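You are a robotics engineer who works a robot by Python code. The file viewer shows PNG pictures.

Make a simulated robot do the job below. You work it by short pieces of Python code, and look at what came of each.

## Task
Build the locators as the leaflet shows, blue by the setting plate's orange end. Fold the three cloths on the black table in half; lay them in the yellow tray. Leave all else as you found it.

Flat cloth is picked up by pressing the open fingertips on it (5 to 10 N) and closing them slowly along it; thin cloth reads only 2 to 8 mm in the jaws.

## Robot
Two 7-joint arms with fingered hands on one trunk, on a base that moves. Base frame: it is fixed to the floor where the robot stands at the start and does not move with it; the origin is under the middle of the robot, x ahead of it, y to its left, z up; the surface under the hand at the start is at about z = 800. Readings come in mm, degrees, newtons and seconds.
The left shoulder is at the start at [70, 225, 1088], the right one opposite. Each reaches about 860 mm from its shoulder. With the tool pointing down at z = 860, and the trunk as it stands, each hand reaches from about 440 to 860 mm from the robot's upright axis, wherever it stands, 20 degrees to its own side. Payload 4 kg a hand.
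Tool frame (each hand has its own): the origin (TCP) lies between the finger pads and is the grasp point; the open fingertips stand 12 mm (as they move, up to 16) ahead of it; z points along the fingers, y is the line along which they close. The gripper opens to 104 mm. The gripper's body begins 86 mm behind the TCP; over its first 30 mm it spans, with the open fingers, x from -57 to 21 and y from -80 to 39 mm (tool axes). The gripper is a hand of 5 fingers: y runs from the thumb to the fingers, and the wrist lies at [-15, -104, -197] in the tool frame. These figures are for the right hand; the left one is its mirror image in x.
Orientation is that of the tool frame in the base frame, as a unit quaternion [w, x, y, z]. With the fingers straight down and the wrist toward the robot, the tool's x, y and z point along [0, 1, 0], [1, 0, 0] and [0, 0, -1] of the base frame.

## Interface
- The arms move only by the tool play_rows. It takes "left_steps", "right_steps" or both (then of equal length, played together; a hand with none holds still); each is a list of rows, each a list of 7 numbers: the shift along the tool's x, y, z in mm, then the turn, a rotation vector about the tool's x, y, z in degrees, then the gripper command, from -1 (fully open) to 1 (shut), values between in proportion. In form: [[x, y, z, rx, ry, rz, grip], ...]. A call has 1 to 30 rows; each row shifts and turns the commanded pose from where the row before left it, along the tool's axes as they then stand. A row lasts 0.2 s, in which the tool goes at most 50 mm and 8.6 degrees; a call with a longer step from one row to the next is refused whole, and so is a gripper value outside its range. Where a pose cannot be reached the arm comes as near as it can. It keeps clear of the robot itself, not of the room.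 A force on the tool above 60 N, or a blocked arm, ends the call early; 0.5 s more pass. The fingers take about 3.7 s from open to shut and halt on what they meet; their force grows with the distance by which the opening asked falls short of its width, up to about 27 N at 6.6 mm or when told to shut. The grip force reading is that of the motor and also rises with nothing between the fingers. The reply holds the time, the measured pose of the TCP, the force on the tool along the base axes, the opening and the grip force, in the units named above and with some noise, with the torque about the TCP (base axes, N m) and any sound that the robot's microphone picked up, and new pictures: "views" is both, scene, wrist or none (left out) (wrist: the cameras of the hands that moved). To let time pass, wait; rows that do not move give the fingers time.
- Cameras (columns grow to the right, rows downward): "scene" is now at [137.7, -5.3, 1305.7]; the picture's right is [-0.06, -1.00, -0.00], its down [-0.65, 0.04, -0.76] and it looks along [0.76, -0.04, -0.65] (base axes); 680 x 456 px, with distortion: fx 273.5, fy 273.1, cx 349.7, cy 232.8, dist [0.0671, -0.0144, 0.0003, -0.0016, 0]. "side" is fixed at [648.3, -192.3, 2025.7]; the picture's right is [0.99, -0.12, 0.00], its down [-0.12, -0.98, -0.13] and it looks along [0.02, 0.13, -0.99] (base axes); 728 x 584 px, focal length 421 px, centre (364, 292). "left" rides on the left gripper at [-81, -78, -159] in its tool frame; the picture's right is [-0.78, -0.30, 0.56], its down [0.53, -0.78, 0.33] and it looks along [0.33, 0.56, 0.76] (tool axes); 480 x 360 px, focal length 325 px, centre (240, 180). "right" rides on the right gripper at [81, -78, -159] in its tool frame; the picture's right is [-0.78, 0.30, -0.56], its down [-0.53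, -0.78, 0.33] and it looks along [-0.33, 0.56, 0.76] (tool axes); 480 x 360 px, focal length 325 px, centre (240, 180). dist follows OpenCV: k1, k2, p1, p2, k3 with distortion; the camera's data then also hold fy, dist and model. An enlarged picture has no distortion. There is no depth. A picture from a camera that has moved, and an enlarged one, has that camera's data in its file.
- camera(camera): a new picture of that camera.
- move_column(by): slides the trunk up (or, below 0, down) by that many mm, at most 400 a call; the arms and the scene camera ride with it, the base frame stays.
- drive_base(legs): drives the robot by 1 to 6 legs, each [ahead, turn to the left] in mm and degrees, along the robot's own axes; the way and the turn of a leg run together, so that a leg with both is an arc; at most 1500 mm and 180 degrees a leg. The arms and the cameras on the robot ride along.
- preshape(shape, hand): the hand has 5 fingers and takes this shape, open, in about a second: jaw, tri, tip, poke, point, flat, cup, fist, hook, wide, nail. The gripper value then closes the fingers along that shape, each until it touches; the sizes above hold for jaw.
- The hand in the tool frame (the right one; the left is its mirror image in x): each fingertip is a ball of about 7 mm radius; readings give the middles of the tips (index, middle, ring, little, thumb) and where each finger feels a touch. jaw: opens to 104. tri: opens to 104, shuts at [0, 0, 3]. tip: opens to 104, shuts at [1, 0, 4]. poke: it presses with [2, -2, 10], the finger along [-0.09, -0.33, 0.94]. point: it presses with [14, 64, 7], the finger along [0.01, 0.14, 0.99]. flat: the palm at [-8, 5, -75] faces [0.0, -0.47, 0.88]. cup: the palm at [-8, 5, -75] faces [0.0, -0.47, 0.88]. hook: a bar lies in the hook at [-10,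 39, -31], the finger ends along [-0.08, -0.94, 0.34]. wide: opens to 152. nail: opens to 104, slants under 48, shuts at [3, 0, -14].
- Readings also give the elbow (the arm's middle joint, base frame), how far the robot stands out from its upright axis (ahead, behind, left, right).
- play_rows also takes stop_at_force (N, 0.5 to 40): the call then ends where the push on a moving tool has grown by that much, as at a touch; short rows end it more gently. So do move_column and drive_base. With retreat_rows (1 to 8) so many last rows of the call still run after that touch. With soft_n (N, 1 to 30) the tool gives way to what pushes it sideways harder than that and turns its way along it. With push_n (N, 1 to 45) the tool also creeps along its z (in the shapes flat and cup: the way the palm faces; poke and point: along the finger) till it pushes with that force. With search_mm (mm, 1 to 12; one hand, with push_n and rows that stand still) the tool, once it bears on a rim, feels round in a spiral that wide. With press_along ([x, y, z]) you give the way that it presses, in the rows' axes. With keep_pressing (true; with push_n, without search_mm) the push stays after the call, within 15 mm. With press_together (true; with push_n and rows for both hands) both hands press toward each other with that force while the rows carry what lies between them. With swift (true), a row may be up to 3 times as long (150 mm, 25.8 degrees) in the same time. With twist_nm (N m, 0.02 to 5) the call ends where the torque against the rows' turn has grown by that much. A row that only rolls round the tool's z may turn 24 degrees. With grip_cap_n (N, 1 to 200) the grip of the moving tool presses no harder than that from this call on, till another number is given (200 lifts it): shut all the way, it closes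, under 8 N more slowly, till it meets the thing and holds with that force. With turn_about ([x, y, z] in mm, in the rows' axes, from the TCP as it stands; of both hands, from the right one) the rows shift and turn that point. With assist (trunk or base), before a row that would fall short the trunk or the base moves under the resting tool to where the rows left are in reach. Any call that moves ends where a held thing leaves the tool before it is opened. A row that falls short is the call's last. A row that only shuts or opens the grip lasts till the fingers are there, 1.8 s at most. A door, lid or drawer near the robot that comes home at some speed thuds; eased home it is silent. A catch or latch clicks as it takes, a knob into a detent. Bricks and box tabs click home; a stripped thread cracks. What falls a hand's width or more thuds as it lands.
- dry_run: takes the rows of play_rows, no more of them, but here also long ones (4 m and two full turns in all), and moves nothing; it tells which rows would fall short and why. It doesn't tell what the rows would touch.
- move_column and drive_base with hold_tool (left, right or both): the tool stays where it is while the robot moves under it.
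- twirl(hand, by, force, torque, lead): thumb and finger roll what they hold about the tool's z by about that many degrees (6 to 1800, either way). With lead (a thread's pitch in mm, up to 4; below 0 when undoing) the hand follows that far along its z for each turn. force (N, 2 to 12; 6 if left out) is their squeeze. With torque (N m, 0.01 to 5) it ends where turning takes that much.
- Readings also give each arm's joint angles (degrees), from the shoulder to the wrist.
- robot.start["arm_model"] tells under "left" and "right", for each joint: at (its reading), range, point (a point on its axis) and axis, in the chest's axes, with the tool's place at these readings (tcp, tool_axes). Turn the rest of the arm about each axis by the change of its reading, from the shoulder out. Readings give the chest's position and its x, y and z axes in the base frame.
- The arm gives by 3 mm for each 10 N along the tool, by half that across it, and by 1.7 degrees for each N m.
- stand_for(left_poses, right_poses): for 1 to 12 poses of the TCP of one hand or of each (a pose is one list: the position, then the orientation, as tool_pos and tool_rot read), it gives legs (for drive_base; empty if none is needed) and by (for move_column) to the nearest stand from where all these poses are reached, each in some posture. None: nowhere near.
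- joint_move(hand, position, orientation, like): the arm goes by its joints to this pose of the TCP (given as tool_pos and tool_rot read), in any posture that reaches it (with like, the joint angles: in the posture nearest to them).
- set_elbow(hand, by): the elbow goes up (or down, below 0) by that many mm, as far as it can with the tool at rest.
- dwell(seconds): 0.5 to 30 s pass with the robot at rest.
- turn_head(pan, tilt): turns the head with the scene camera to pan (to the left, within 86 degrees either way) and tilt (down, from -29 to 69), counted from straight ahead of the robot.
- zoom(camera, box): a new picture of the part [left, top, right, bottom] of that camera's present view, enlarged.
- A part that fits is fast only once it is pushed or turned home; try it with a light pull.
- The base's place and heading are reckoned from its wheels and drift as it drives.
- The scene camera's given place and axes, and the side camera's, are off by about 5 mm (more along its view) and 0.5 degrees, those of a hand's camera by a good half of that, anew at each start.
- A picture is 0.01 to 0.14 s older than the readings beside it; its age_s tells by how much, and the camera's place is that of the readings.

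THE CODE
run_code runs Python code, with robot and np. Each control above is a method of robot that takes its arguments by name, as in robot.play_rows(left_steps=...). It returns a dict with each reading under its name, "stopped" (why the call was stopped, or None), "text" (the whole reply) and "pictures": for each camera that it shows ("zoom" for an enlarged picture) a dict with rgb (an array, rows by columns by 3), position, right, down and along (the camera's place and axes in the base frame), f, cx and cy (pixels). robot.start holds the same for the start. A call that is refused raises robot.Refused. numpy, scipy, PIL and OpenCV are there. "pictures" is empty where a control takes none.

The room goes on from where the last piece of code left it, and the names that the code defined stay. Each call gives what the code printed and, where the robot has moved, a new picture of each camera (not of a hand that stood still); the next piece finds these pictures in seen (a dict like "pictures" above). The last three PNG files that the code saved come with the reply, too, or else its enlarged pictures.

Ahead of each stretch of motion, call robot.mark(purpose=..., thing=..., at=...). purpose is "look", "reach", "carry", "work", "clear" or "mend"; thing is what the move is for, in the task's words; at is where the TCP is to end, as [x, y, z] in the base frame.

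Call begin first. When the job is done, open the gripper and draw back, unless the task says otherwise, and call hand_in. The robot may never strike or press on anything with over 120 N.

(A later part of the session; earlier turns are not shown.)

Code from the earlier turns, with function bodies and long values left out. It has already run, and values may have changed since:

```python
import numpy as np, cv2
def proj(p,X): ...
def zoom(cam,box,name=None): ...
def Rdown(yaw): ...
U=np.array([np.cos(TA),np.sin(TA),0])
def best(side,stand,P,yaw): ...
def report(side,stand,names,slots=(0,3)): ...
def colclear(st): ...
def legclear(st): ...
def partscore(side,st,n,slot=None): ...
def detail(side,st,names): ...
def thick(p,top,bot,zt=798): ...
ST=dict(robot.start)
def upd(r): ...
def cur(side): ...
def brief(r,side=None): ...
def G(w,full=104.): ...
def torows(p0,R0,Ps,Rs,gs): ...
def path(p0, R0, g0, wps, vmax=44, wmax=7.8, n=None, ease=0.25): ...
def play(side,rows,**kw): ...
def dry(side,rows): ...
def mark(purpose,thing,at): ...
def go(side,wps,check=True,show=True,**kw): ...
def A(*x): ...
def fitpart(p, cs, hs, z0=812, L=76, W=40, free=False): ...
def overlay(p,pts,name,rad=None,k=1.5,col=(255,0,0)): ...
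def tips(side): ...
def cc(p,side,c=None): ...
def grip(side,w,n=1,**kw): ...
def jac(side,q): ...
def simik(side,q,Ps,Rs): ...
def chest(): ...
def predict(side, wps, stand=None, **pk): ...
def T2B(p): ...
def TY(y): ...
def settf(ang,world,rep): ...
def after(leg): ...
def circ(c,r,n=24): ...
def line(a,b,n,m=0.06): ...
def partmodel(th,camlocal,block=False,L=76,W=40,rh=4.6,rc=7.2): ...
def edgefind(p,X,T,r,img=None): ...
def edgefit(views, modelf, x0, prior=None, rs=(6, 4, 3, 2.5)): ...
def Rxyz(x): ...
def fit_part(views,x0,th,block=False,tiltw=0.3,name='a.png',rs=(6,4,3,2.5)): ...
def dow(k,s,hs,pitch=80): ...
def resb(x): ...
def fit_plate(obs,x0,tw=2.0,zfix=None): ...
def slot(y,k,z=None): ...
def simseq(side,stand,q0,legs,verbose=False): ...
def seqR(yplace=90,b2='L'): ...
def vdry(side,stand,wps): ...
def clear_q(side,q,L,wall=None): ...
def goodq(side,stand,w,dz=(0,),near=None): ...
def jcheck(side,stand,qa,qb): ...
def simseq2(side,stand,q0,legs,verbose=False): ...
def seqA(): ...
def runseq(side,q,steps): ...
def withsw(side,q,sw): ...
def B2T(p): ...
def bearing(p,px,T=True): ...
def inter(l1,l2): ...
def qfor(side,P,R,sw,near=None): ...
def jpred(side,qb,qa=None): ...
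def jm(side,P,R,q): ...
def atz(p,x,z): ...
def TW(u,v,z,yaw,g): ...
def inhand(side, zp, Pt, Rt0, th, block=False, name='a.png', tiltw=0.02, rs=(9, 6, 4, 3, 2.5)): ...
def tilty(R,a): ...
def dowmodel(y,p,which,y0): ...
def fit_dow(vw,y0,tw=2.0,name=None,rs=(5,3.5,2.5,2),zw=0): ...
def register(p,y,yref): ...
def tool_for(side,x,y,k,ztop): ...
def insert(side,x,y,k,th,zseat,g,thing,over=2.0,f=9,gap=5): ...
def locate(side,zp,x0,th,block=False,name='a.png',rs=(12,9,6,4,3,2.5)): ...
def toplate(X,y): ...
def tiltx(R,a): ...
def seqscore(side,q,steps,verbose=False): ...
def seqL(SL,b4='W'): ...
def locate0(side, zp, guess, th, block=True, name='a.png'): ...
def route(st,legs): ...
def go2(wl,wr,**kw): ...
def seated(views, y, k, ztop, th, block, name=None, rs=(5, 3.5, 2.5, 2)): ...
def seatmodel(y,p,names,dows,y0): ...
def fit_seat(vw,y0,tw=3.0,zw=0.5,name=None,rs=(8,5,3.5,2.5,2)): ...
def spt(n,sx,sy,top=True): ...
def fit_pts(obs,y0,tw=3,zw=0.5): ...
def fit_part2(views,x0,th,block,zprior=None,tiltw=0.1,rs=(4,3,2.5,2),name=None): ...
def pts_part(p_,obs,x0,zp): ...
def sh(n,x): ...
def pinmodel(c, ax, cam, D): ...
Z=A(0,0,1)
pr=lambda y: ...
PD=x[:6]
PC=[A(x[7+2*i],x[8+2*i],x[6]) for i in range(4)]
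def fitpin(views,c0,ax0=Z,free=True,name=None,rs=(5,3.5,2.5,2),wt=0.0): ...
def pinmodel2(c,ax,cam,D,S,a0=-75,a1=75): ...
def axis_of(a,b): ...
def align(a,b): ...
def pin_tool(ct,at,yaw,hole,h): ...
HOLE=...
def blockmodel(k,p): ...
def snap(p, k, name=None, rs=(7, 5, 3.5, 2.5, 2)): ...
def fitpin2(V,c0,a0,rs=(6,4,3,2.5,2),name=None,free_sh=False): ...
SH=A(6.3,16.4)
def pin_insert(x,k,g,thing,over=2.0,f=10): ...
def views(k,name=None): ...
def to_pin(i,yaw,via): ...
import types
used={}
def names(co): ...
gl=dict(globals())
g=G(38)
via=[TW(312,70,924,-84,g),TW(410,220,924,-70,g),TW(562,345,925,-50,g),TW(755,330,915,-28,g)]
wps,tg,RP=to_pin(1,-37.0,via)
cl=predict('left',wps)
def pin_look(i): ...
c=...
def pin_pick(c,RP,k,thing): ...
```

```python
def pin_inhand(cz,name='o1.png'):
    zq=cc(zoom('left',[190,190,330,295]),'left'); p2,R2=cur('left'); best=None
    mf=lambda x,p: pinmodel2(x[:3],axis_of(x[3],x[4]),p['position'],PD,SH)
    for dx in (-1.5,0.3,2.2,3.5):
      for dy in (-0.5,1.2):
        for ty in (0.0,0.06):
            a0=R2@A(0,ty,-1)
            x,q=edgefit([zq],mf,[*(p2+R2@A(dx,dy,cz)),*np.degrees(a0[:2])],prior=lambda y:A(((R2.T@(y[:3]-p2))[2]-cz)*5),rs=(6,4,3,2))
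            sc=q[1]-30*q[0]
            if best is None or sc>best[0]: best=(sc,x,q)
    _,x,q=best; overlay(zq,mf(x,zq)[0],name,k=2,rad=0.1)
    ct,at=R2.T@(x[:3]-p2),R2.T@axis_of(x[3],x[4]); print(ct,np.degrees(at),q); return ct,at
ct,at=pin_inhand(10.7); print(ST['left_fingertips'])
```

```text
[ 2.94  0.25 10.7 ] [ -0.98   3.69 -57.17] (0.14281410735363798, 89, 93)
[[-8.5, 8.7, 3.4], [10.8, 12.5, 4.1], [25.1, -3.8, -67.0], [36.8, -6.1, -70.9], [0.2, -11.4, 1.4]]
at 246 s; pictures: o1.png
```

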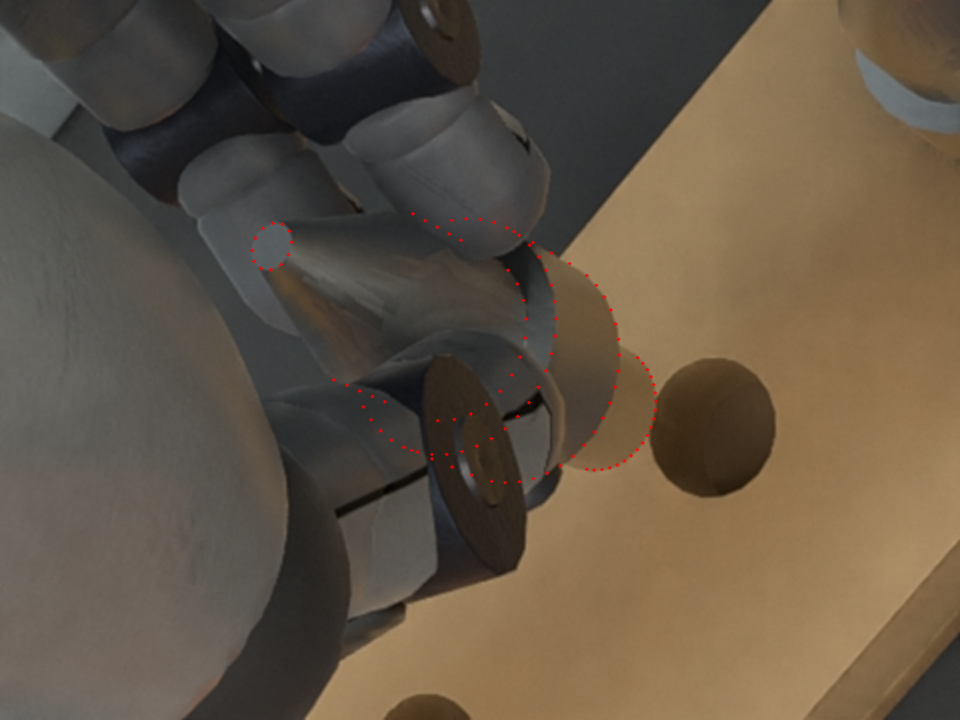

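```python
upd(robot.dwell(seconds=2)); ct,at=pin_inhand(10.7); print(ST['left_fingertips'],ST['left_finger_force'])
```

```text
[ 2.82 -0.22 10.71] [ -0.77   3.16 -57.2 ] (0.18698949797854653, 85, 93)
[[-8.5, 8.7, 3.4], [10.8, 12.5, 4.1], [25.1, -3.8, -67.0], [36.8, -6.1, -70.9], [0.2, -11.4, 1.4]] 11.9
at 248 s; pictures: scene, side, o1.png
```

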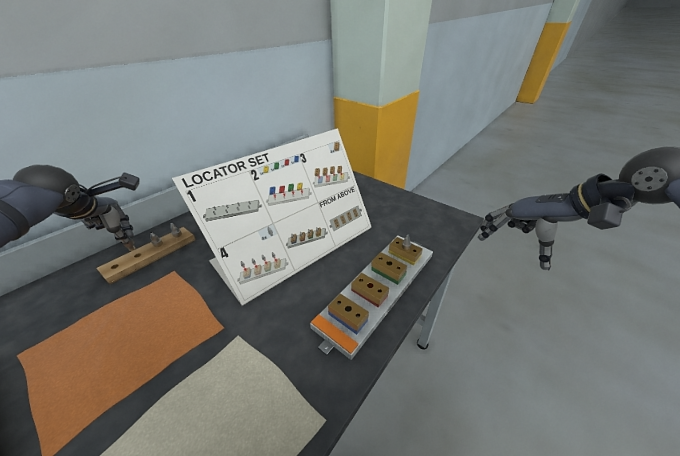

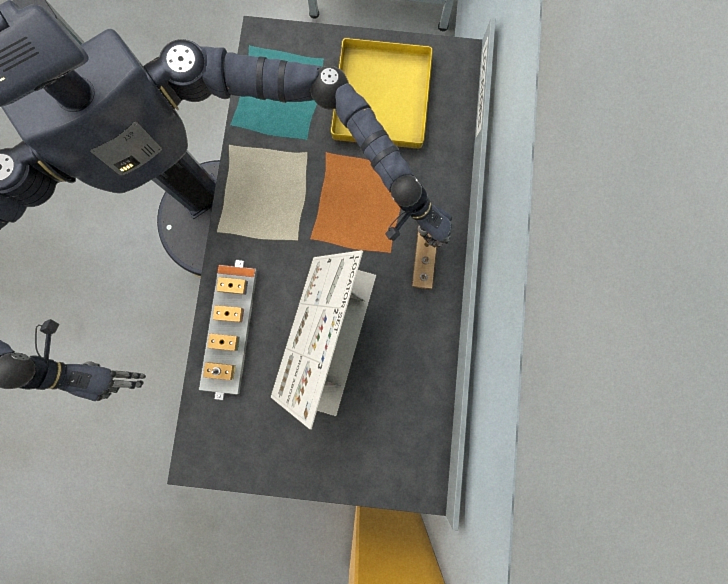

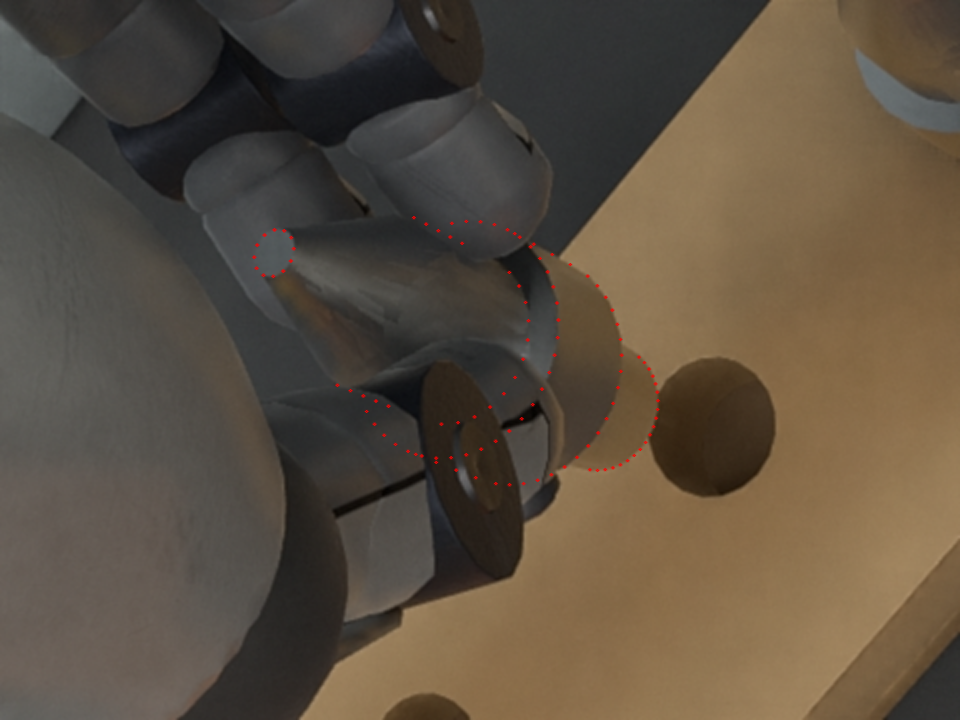

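```python
def pin_measure(k,ct,at,name='o1.png'):
    Vs=views(k); p,R=cur('left'); best=None
    sh=np.array(Vs[0]['position'])-np.array(cc(robot.camera(camera='left')['pictures']['left'],'left')['position'])
    for d in ((0,0,0),(1.2,0,0),(-1.2,0,0),(0,1.2,0),(0,-1.2,0)):
        x,q=fitpin2(Vs,p+R@ct+sh+A(*d),R@at)
        sc=q[1]-100*q[0]
        if best is None or sc>best[0]: best=(sc,x,q)
    x,q=fitpin2(Vs,best[1][:3],axis_of(*best[1][3:5]),rs=(2.5,2),name=name)
    ax=axis_of(x[3],x[4]); print(x,q,'tip-hole',x[:3]-ax*(PD[1]+SH[1])-HOLE[k]); return x
g=G(7); P1,R1=pin_tool(ct,at,TY(-88),HOLE[2],8)
wps=[TW(755,330,922,-28,g),TW(562,345,930,-50,g),TW(410,222,930,-70,g),TW(318,95,928,-83,g),(P1+A(8,35,18),R1,g),(P1,R1,g)]
cl=predict('left',wps)
if cl[:,0].min()>35:
    mark('carry','second locator pin',P1); r=go('left',wps); print(ST['left_touch'])
    xp=pin_measure(2,ct,at)
```

```text
rows 20 hand clr 52 arm clr 134 jointmargin 11 err 0 elbowz 1085 q [ 84.   8. -86.  81.  60. -58.  39.] el [ 508.  206. 1085.]
20 rows
stopped: None t 252.9
left [ 256.3 -129.1  901.2] yaw -103.4 z [-0.03 -0.04 -1.  ] F [-4.2, -0.8, -2.0] w 10.3 f 14.2 q [83.8, 8.6, -86.2, 82.4, 60.3, -58.8, 39.3] el [510.0, 207.0, 1084.0]
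[[-3.5, 6.0, 3.1], [6.4, 8.1, 3.8], None, None, [1.6, -5.3, 3.2]]
snap [ 0.81 -0.34 -0.54] (0.27792725813901886, 123, 144)
snap [-0.19  0.18  0.28] (0.24359697605492556, 156, 166)
[ 258.24 -129.92  890.57    0.87    0.97    6.29   16.4 ] (0.24701804865374183, 187, 205) tip-hole [-2.59  4.24  7.23]
at 253 s; pictures: scene, left, side, o1.png
```

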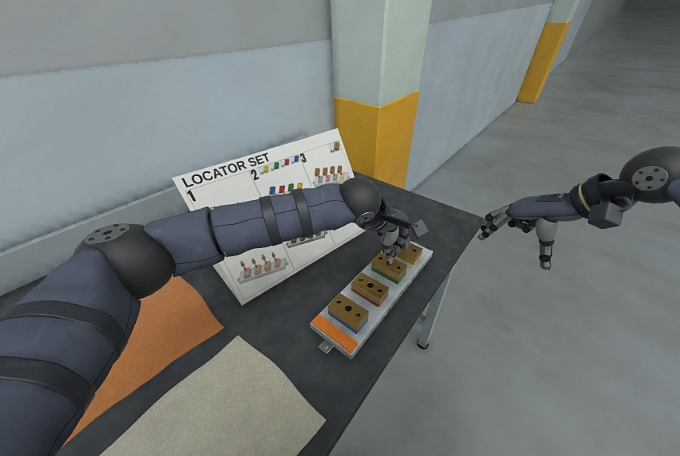

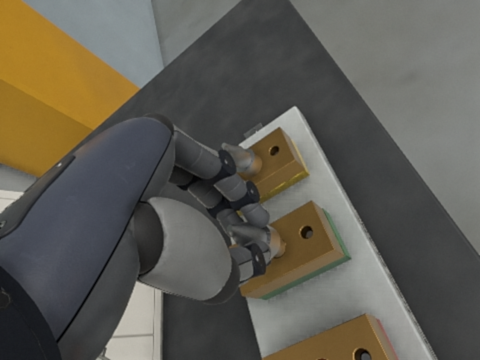

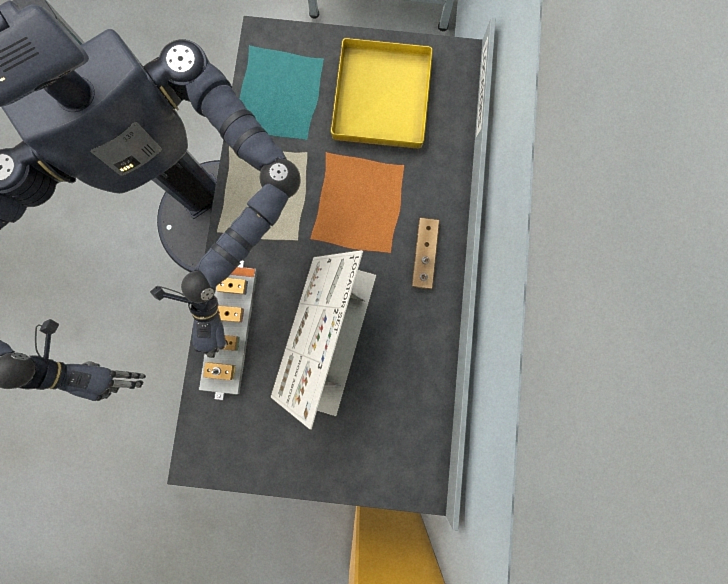

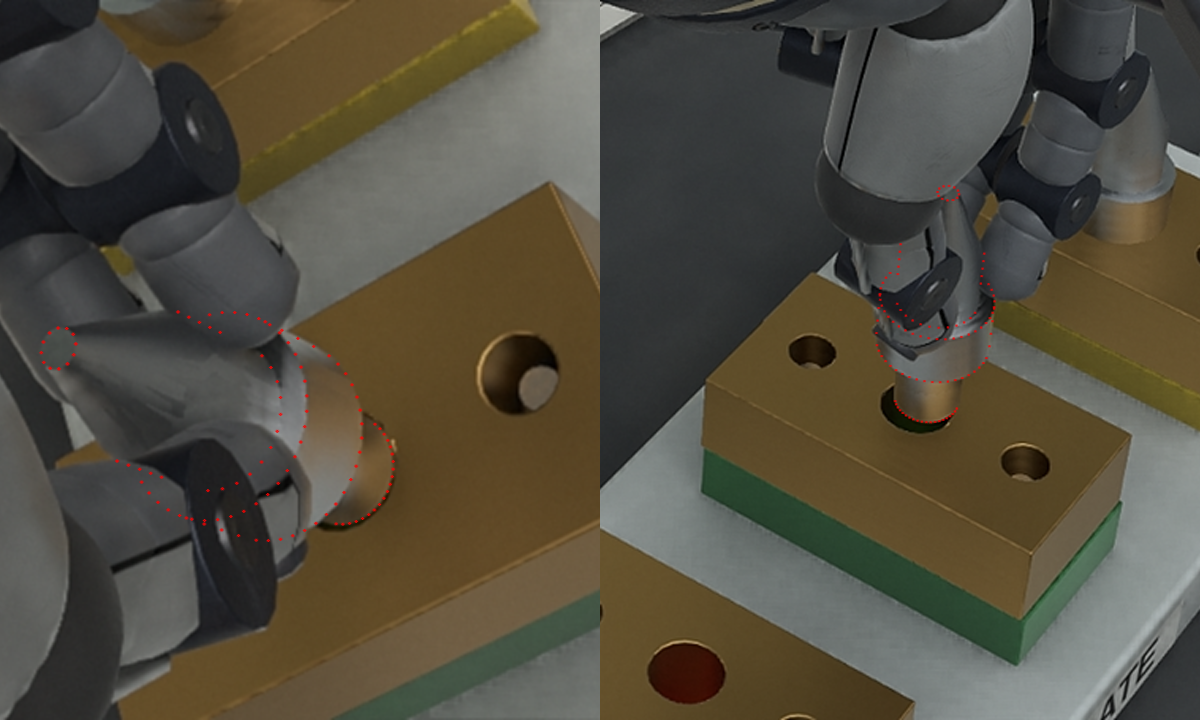

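```python
def pin_insert(x,k,g,thing,over=2.0,f=10):
    p,R=cur('left'); ax=axis_of(x[3],x[4]); tip=x[:3]-ax*(PD[1]+SH[1]); M=align(ax,Z)
    base=M@(p-tip)+HOLE[k]; R1=M@R; h=tip[2]-HOLE[k][2]
    seat=base-A(0,0,SH[1]); mark('work',thing,seat)
    r=go('left',[(base+A(0,0,min(h,3.0)),R1,g),(base-A(0,0,3),R1,g),(seat-A(0,0,over),R1,g)],vmax=4.0,wmax=1.5,stop_at_force=f)
    d=cur('left')[0]-seat; print('seat expected',seat,'got',d,ST['left_touch']); return d
d=pin_insert(xp,2,G(7),'second locator pin')
Vs=views(2); x2,q=fitpin2(Vs,HOLE[2]+A(0,0,12),Z,name='o1.png'); print(x2,q,x2[:3]-HOLE[2])
```

```text
9 rows
stopped: None t 255.0
left [ 258.1 -134.5  877.2] yaw -103.3 z [-0.01 -0.03 -1.  ] F [-1.5, -2.8, -1.2] w 10.6 f 14.9 q [81.9, 7.3, -87.2, 79.5, 59.2, -57.7, 38.1] el [503.0, 204.0, 1073.0]
seat expected [ 258.3  -134.    877.56] got [-0.2  -0.5  -0.36] [[-3.8, 6.4, 2.0], [7.3, 9.0, 4.4], None, None, [2.2, -5.9, 2.9]]
snap [ 0.67 -0.37 -0.72] (0.24440363926447228, 115, 130)
snap [-0.11  0.01  0.03] (0.24738862064121478, 150, 161)
[ 260.56 -135.26  866.75   -0.06   -0.44    6.3    16.4 ] (0.2679938566562183, 158, 170) [ 0.16 -0.63 11.65]
at 255 s; pictures: scene, left, side, o1.png
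```

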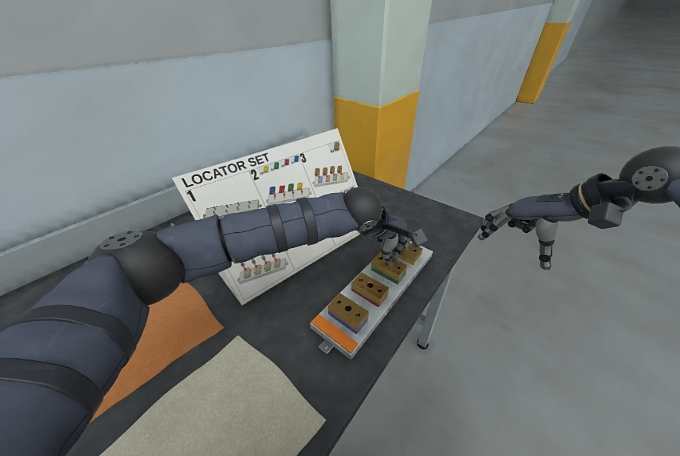

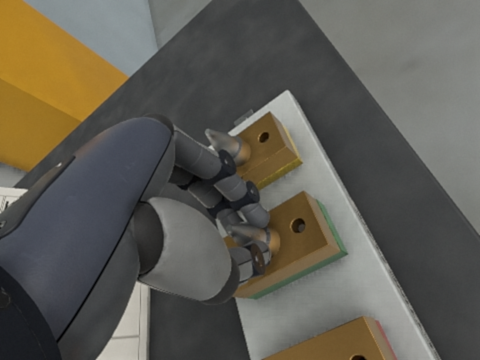

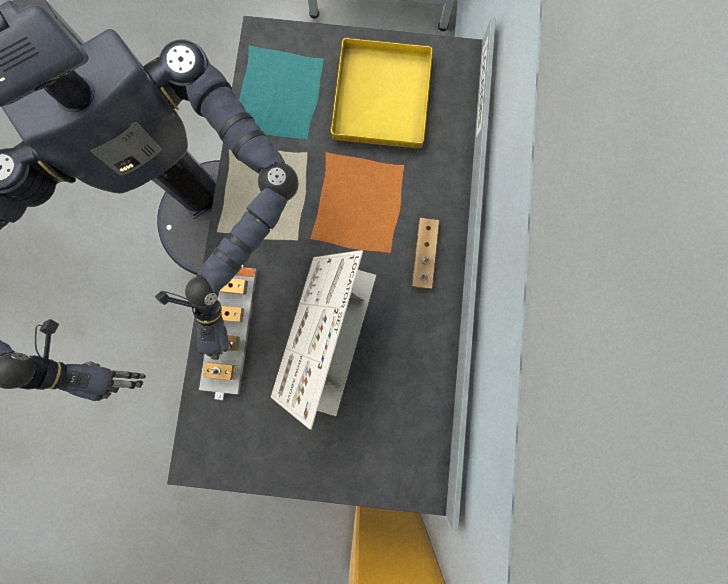

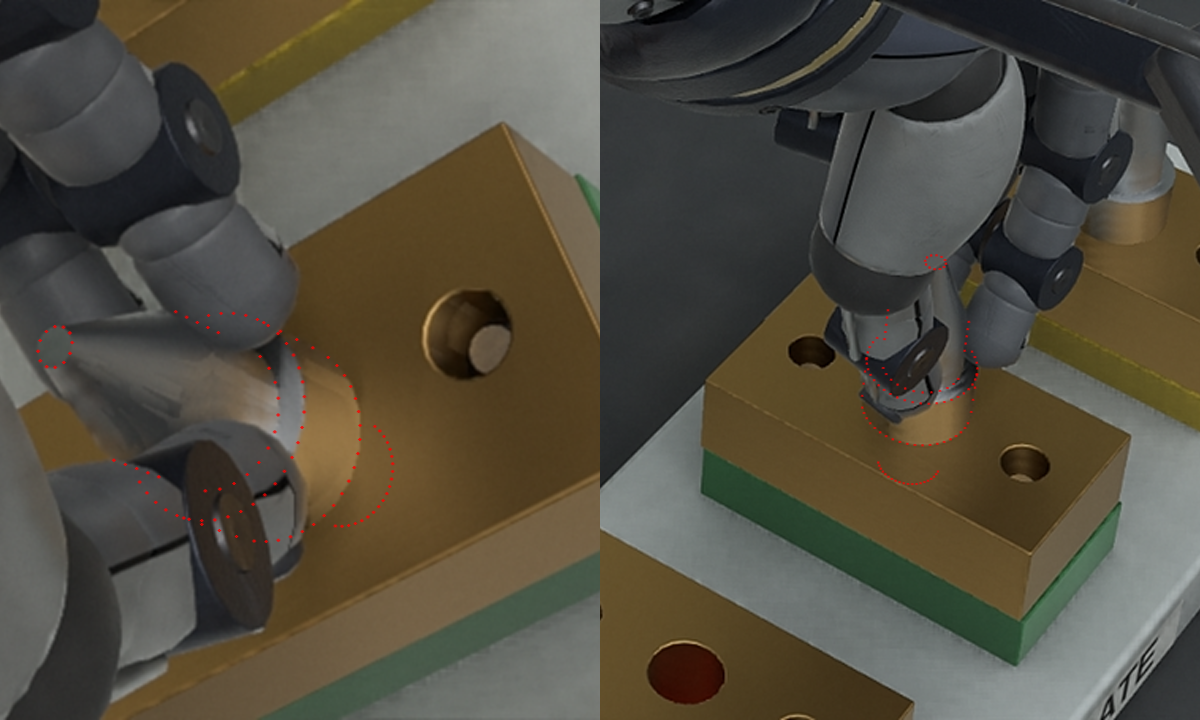

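```python
def pin_release(thing):
    p,R=cur('left'); mark('clear',thing,A(p[0],p[1],922))
    r=grip('left',30,1)
    r=go('left',[(p+A(0,0,25),R,G(33)),(A(p[0],p[1]+3,924),Rdown(TY(-88)),G(36))],vmax=24)
pin_release('second locator pin')
Vs=views(2); x2,q=fitpin2(Vs,HOLE[2]+A(0,0,12),Z); print(x2,q,x2[:3]-HOLE[2])
g=G(38)
via=[TW(316,90,925,-83,g),TW(410,222,925,-70,g),TW(562,345,925,-50,g),TW(765,318,915,-26,g)]
for yw in (-37,-32,-27):
    wps,tg,RP=to_pin(2,yw,via); cl=predict('left',wps+[(tg,RP,g)])
```

```text
4 rows
stopped: None t 257.8
left [ 258.  -131.3  924.2] yaw -102.3 z [ 0. -0. -1.] F [-2.1, -2.2, -2.7] w 33.0 f 0.0 q [87.3, 6.5, -85.5, 79.4, 64.8, -63.2, 37.6] el [501.0, 199.0, 1103.0]
snap [ 0.53 -0.45 -0.43] (0.24510887291117414, 120, 138)
snap [-0.25  0.17  0.22] (0.23972218203525325, 157, 162)
[ 260.41 -135.14  866.91   -0.02   -0.38    6.31   16.41] (0.23536402188425387, 181, 197) [ 0.01 -0.51 11.81]
rows 25 hand clr 27 arm clr 82 jointmargin 11 err 0 elbowz 1078 q [ 81.  44. -85.  46.  65. -53.  36.] el [ 638.  361. 1078.]
rows 25 hand clr 26 arm clr 73 jointmargin 11 err 0 elbowz 1079 q [ 81.  43. -86.  47.  62. -55.  43.] el [ 636.  357. 1079.]
rows 25 hand clr 27 arm clr 64 jointmargin 11 err 0 elbowz 1079 q [ 81.  42. -86.  46.  59. -57.  49.] el [ 633.  351. 1079.]
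at 258 s; pictures: scene, left, side, 443_zoom.png, 445_zoom.png
```

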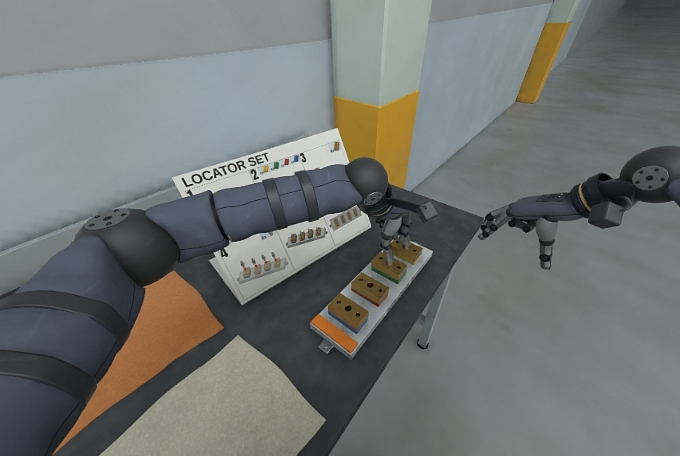

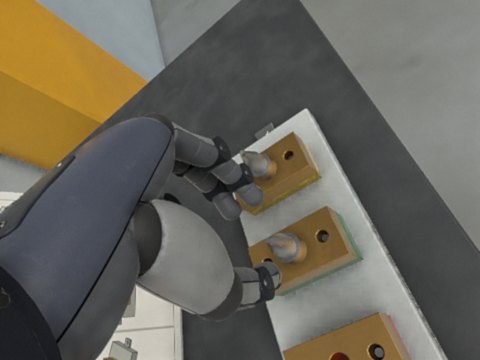

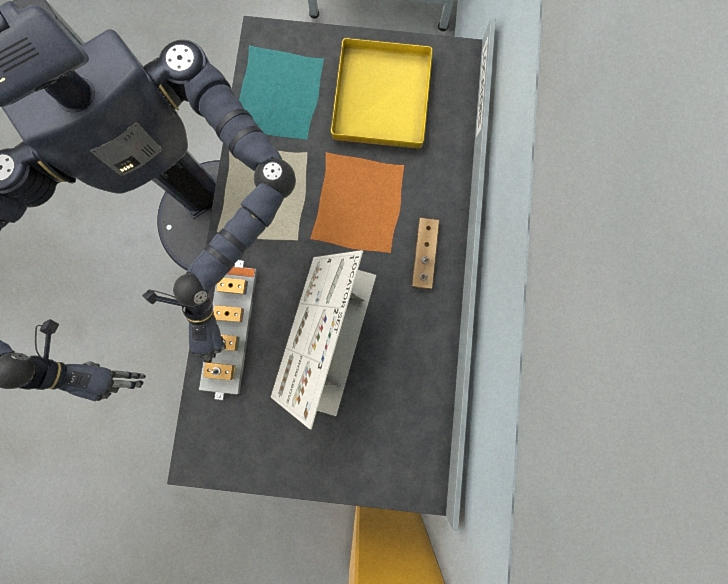

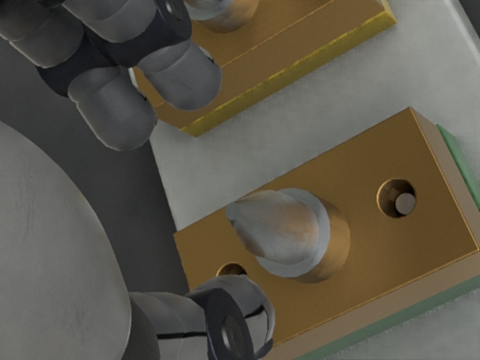

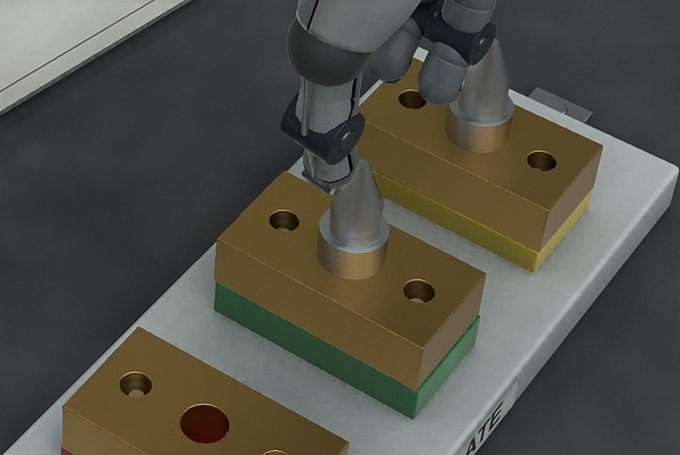

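```python
for vv in ([TW(775,345,915,-28,g),TW(828,285,900,-22,g)],[TW(790,335,912,-26,g)],[TW(760,355,918,-30,g),TW(830,300,905,-22,g)]):
    via=[TW(316,90,925,-83,g),TW(410,222,925,-70,g),TW(562,345,925,-50,g)]+vv
    for i in (2,3):
        wps,tg,RP=to_pin(i,-37,via); cl=predict('left',wps+[(tg,RP,g)]); print(cl[-12:,0].round(),cl[-8:,1].round())
```

```text
rows 24 hand clr 33 arm clr 82 jointmargin 11 err 0 elbowz 1079 q [ 81.  44. -86.  46.  65. -52.  37.] el [ 638.  361. 1079.]
[ 66.  81. 104. 133. 142. 118.  98.  74.  54.  33.  34.  44.] [203. 193. 181. 158. 128.  87.  82.  83.]
rows 27 hand clr 39 arm clr 45 jointmargin 11 err 0 elbowz 1077 q [ 82.  32. -85.  31.  67. -52.  32.] el [ 607.  303. 1077.]
[102. 129. 147. 124. 104.  85.  63.  46.  40.  39.  41.  50.] [185. 169. 143. 112.  74.  49.  45.  46.]
rows 27 hand clr 32 arm clr 82 jointmargin 11 err 0 elbowz 1079 q [ 81.  44. -86.  46.  65. -52.  37.] el [ 638.  361. 1079.]
[ 82. 104. 134. 146. 124. 106.  87.  57.  32.  32.  35.  44.] [198. 187. 171. 141. 104.  84.  82.  83.]
rows 28 hand clr 22 arm clr 45 jointmargin 11 err 0 elbowz 1077 q [ 82.  32. -85.  31.  67. -52.  32.] el [ 607.  303. 1077.]
[111. 142. 140. 119. 102.  81.  48.  22.  31.  39.  42.  50.] [184. 165. 132.  93.  64.  49.  45.  46.]
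rows 24 hand clr 33 arm clr 82 jointmargin 11 err 0 elbowz 1079 q [ 81.  44. -86.  46.  66. -52.  37.] el [ 638.  361. 1079.]
[ 68.  84. 108. 138. 143. 121. 101.  79.  55.  33.  34.  44.] [205. 196. 184. 161. 128.  87.  82.  83.]
rows 28 hand clr 39 arm clr 45 jointmargin 11 err 0 elbowz 1077 q [ 82.  32. -85.  31.  67. -52.  32.] el [ 607.  303. 1077.]
[116. 143. 141. 122. 104.  84.  66.  45.  40.  39.  42.  50.] [186. 167. 142. 107.  70.  49.  45.  46.]
at 258 s; pictures: none, as the robot has not moved
```

```python
via=[TW(316,90,925,-83,g),TW(410,222,925,-70,g),TW(562,345,925,-50,g),TW(760,355,918,-30,g),TW(830,300,905,-22,g)]
wps,tg,RP=to_pin(2,-37,via)
mark('reach','third locator pin',tg); r=go('left',wps); c=pin_look(2)
zz=zoom('side',[330,160,470,300],'z1.png')
```

```text
22 rows
stopped: None t 262.7
left [859.8  12.2 884.6] yaw -37.1 z [-0.01  0.   -1.  ] F [-2.8, -2.4, -1.8] w 34.8 f 0.0 q [85.3, 43.9, -86.1, 46.5, 67.5, -56.5, 34.4] el [639.0, 360.0, 1094.0]
pin [860.07  14.59 836.64] [ 0.62  0.03 -0.77] (0.027205350709285113, 91, 92)
at 263 s; pictures: scene, left, side, o1.png, z1.png
```

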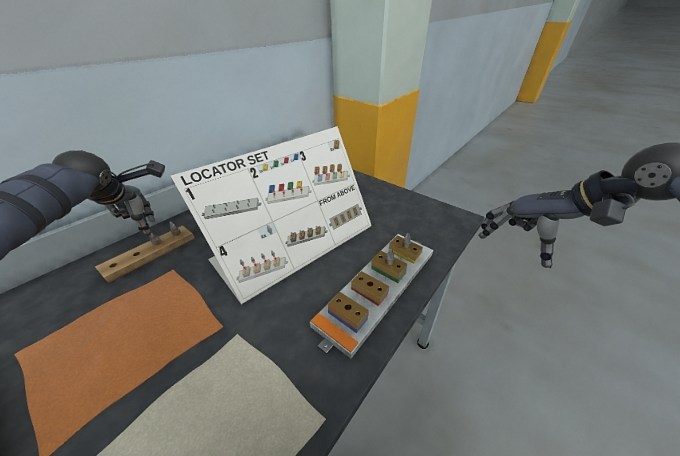

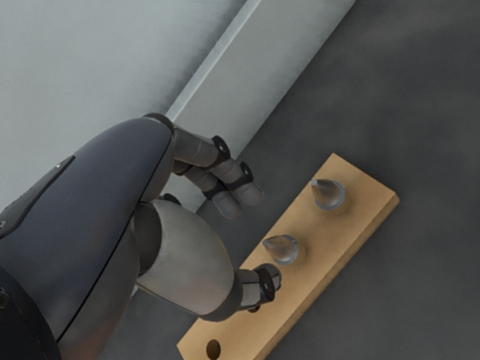

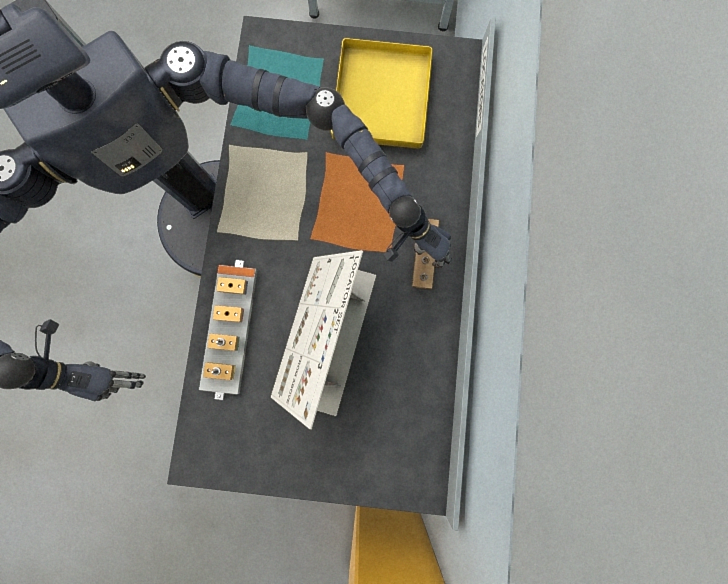

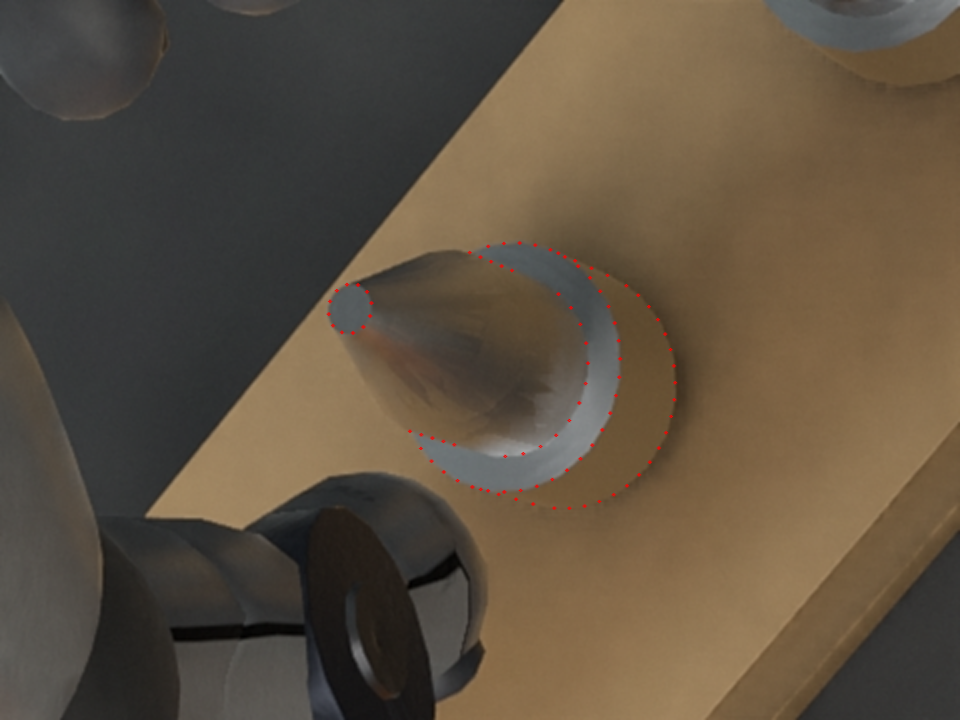

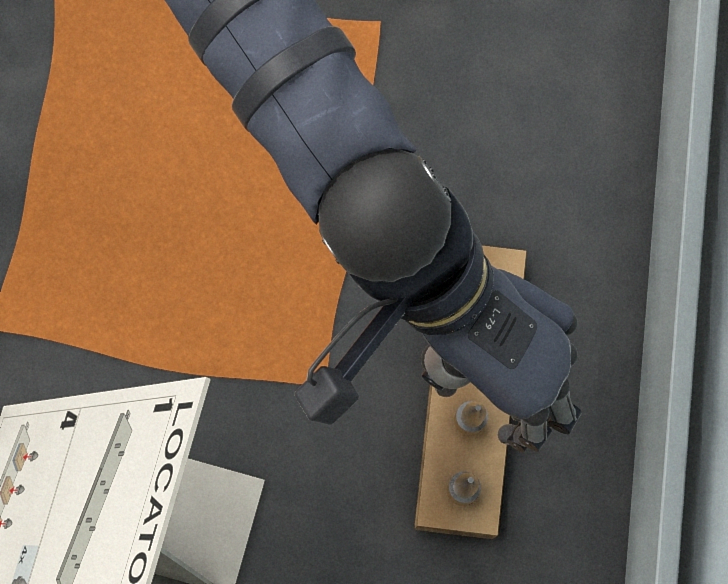

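```python
def pin_pick(c,RP,k,thing):
    tg=c+A(0,0,11.2)-RP@A(0.0,0.6,0)
    r=go('left',[(tg+A(0,0,18),RP,G(34)),(tg,RP,G(30))],vmax=10)
    p,R=cur('left'); ct=R.T@(c-p); print('pin in tool',ct)
    if abs(ct[0])>1.9 or abs(ct[1]-0.6)>2 or abs(ct[2]-11.2)>2: print('OFF'); return None
    r=grip('left',7,1,grip_cap_n=18); print(ST['left_gripper_width'],ST['left_finger_force'],ST['left_touch'])
    if sum(t is not None for t in ST['left_touch'])<3: print('TOUCH'); return None
    mark('carry',thing,HOLE[k]+A(0,0,48))
    p,R=cur('left')
    r=go('left',[(p+A(0,0,12),R,G(7)),(p+A(0,0,36),R,G(7))],vmax=10); print(ST['left_touch'])
    return pin_inhand(ct[2]+0.2)
res_=pin_pick(c,RP,1,'third locator pin')
```

```text
5 rows
stopped: None t 263.9
left [859.2  14.1 847.5] yaw -37.2 z [-0. -0. -1.] F [0.4, -2.9, -1.3] w 28.8 f 0.0 q [81.3, 44.0, -85.8, 46.7, 66.1, -52.5, 36.2] el [639.0, 362.0, 1077.0]
pin in tool [ 0.96  0.4  10.86]
12.3 15.9 [[-5.0, 7.9, 2.4], [6.6, 7.7, 4.4], None, None, [-0.4, -5.8, 1.8]]
5 rows
stopped: None t 267.9
left [858.9  14.2 883.4] yaw -37.2 z [-0. -0. -1.] F [-2.5, -2.9, -3.9] w 10.6 f 15.1 q [84.4, 44.9, -84.6, 48.5, 65.9, -56.6, 35.4] el [641.0, 366.0, 1091.0]
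[[-5.1, 7.0, 3.1], [6.7, 7.8, 3.5], None, None, [0.4, -6.6, 3.0]]
[ 1.9   0.65 11.04] [ -0.27   4.06 -57.15] (0.24001256097390355, 86, 96)
at 268 s; pictures: scene, left, side, o1.png
```

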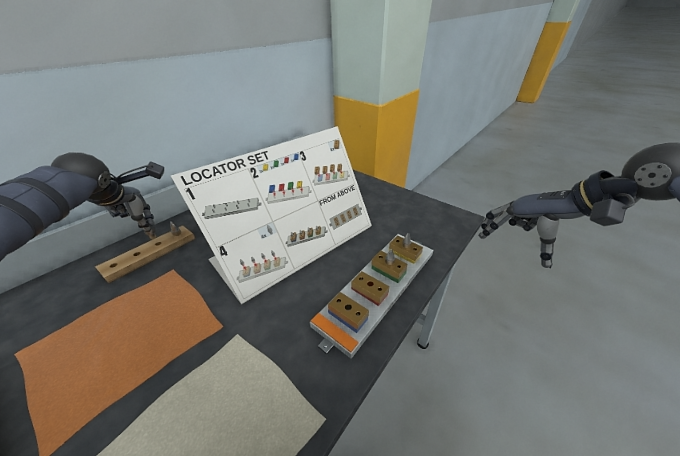

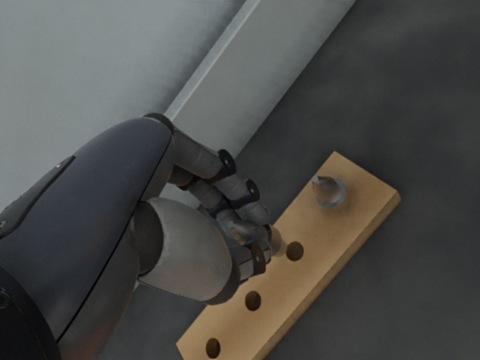

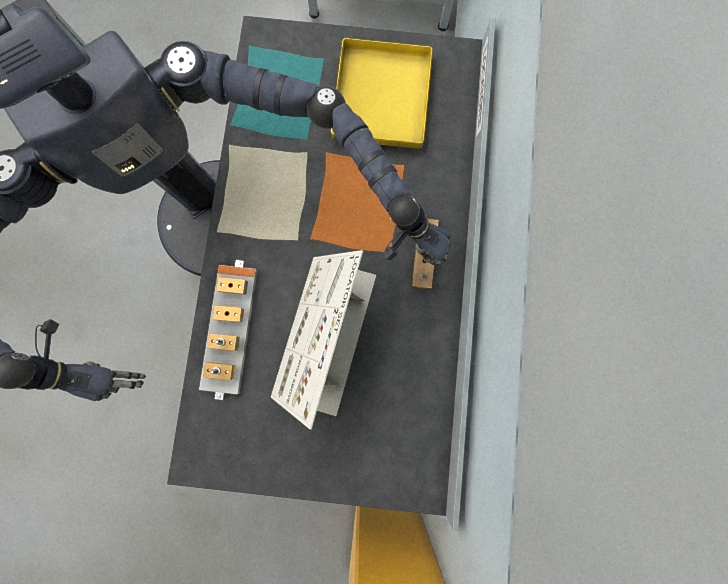

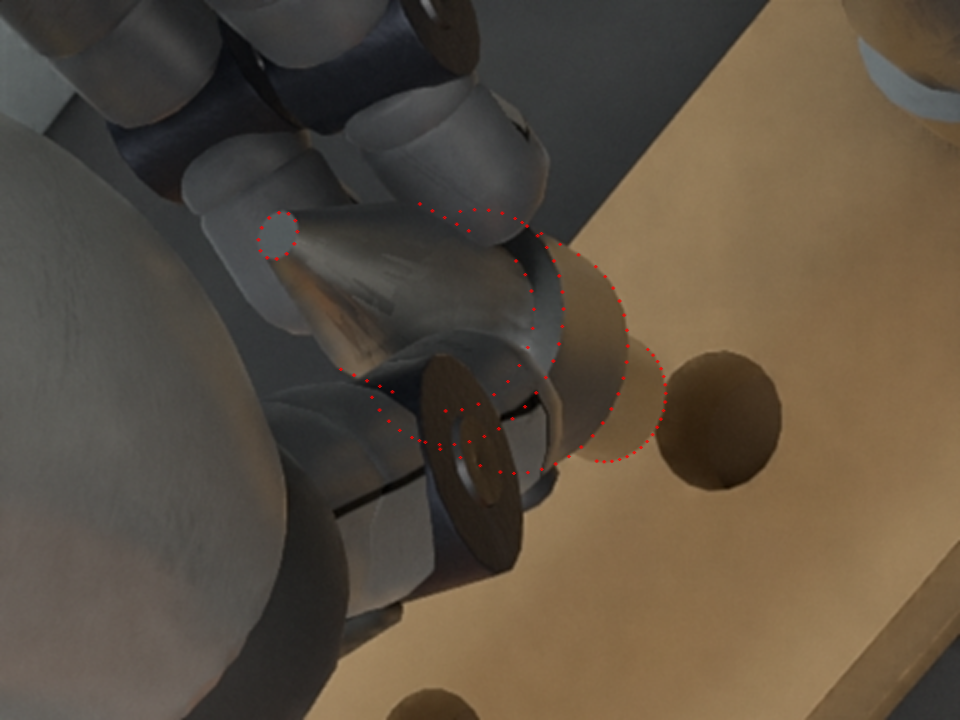

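```python
ct,at=res_
g=G(7); P1,R1=pin_tool(ct,at,TY(-88),HOLE[1],8)
wps=[TW(830,300,912,-22,g),TW(760,355,925,-30,g),TW(562,345,930,-50,g),TW(410,225,926,-70,g),TW(322,125,920,-82,g),(P1+A(10,32,14),R1,g),(P1,R1,g)]
cl=predict('left',wps); print(cl[:,2].round())
if cl[:,0].min()>28 and cl[:,2].min()>5:
    mark('carry','third locator pin',P1); r=go('left',wps); print(ST['left_touch'])
    xp=pin_measure(1,ct,at)
```

```text
rows 21 hand clr 43 arm clr 105 jointmargin 11 err 0 elbowz 1077 q [ 83.  21. -87. 103.  54. -62.  49.] el [ 564.  250. 1077.]
[48. 52. 55. 54. 54. 47. 38. 30. 22. 17. 13. 11. 11. 12. 13. 16. 21. 25. 31. 36. 41.]
21 rows
stopped: None t 272.7
left [279.4 -55.5 893.1] yaw -102.8 z [-0.02 -0.07 -1.  ] F [-0.9, -1.6, -2.6] w 10.8 f 14.2 q [84.4, 20.5, -88.7, 103.1, 54.7, -61.5, 50.3] el [564.0, 249.0, 1082.0]
[[-4.8, 6.7, 2.5], [7.1, 7.5, 3.5], None, None, [1.1, -6.9, 2.7]]
snap [ 0.76 -0.52 -0.44] (0.2470355636614497, 125, 141)
snap [-0.24  0.41  0.5 ] (0.23508595488433315, 153, 167)
[279.95 -56.25 883.37   0.11   0.55   6.31  16.4 ] (0.2502470857170123, 188, 211) tip-hole [-1.18  0.98  6.03]
at 273 s; pictures: scene, left, side, o1.png
```

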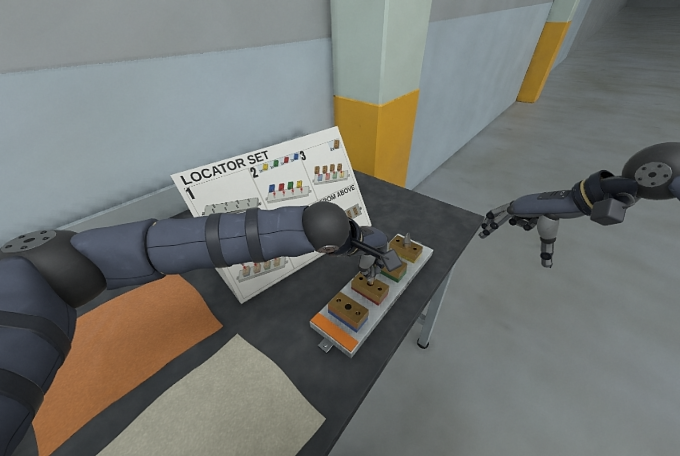

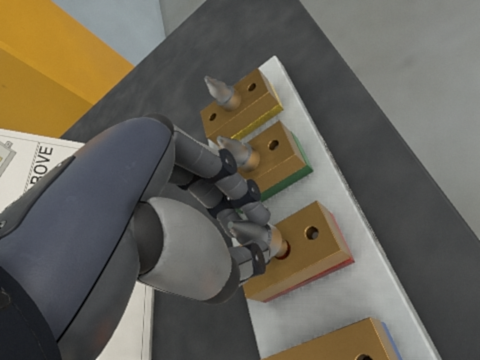

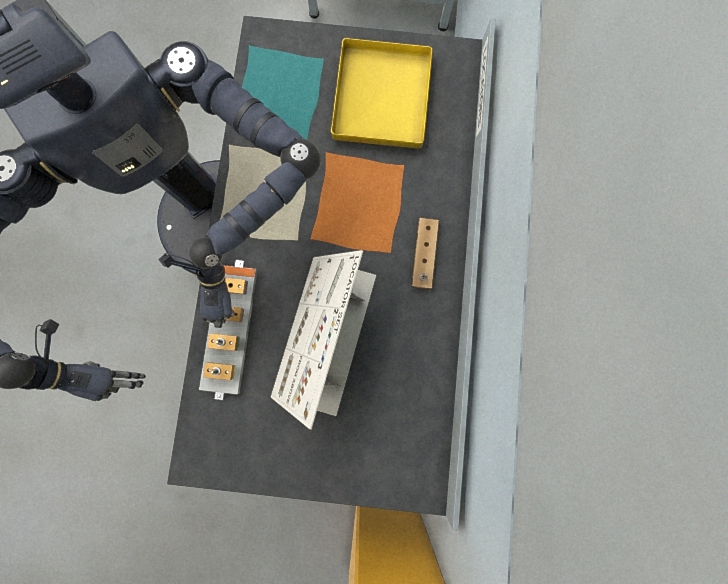

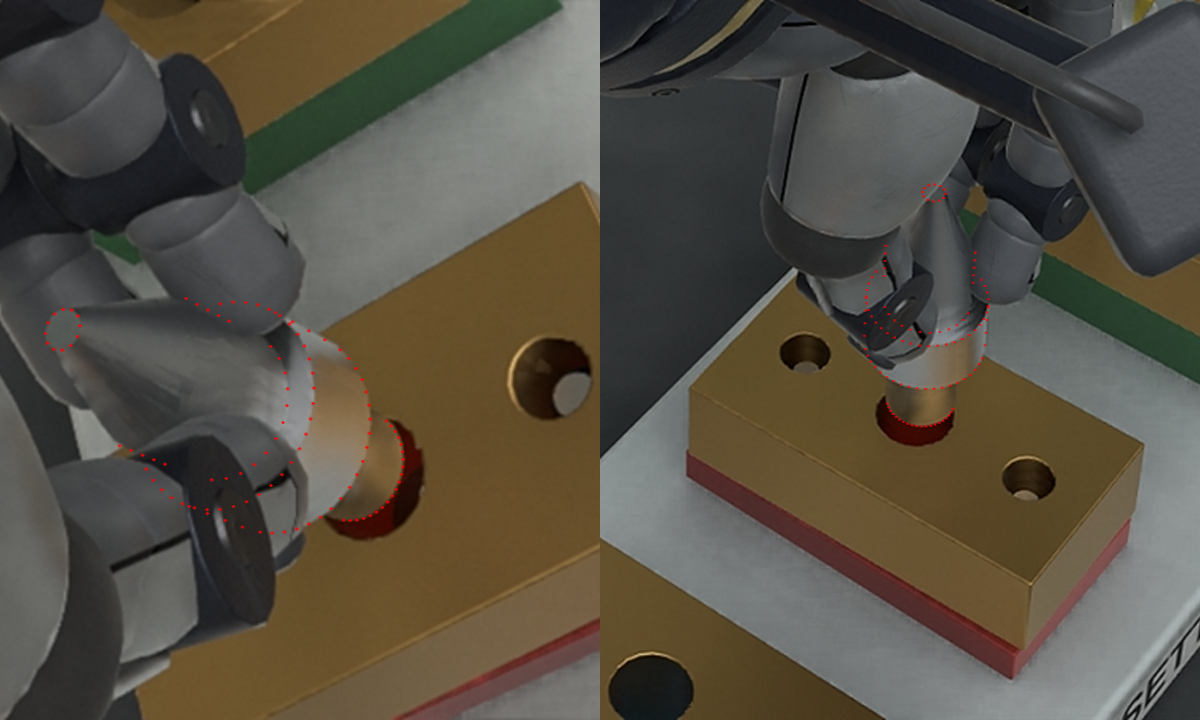

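```python
xp2=xp.copy(); xp2[:3]+=A(0.07,-0.25,-0.4)
d=pin_insert(xp2,1,G(7),'third locator pin')
Vs=views(1); x2,q=fitpin2(Vs,HOLE[1]+A(0,0,12),Z,name='o1.png'); print(x2,q,x2[:3]-HOLE[1])
```

```text
8 rows
stopped: None t 274.6
left [280.8 -56.8 870.9] yaw -102.8 z [-0.01 -0.06 -1.  ] F [-1.5, -2.7, -0.3] w 10.6 f 14.2 q [82.2, 20.1, -89.9, 102.0, 52.2, -60.4, 50.2] el [562.0, 249.0, 1069.0]
seat expected [280.43 -56.6  871.08] got [ 0.37 -0.2  -0.18] [[-4.5, 6.7, 3.3], [6.7, 8.3, 3.4], None, None, [1.0, -6.2, 1.9]]
snap [ 0.33 -0.19 -0.89] (0.2622152569402842, 127, 137)
snap [ 0.03  0.01 -0.15] (0.24649161259017907, 136, 153)
[281.75 -58.12 861.09   0.17  -0.57   6.3   16.4 ] (0.24748827239312382, 146, 160) [ 0.67 -0.61 11.99]
at 275 s; pictures: scene, left, side, o1.png
```

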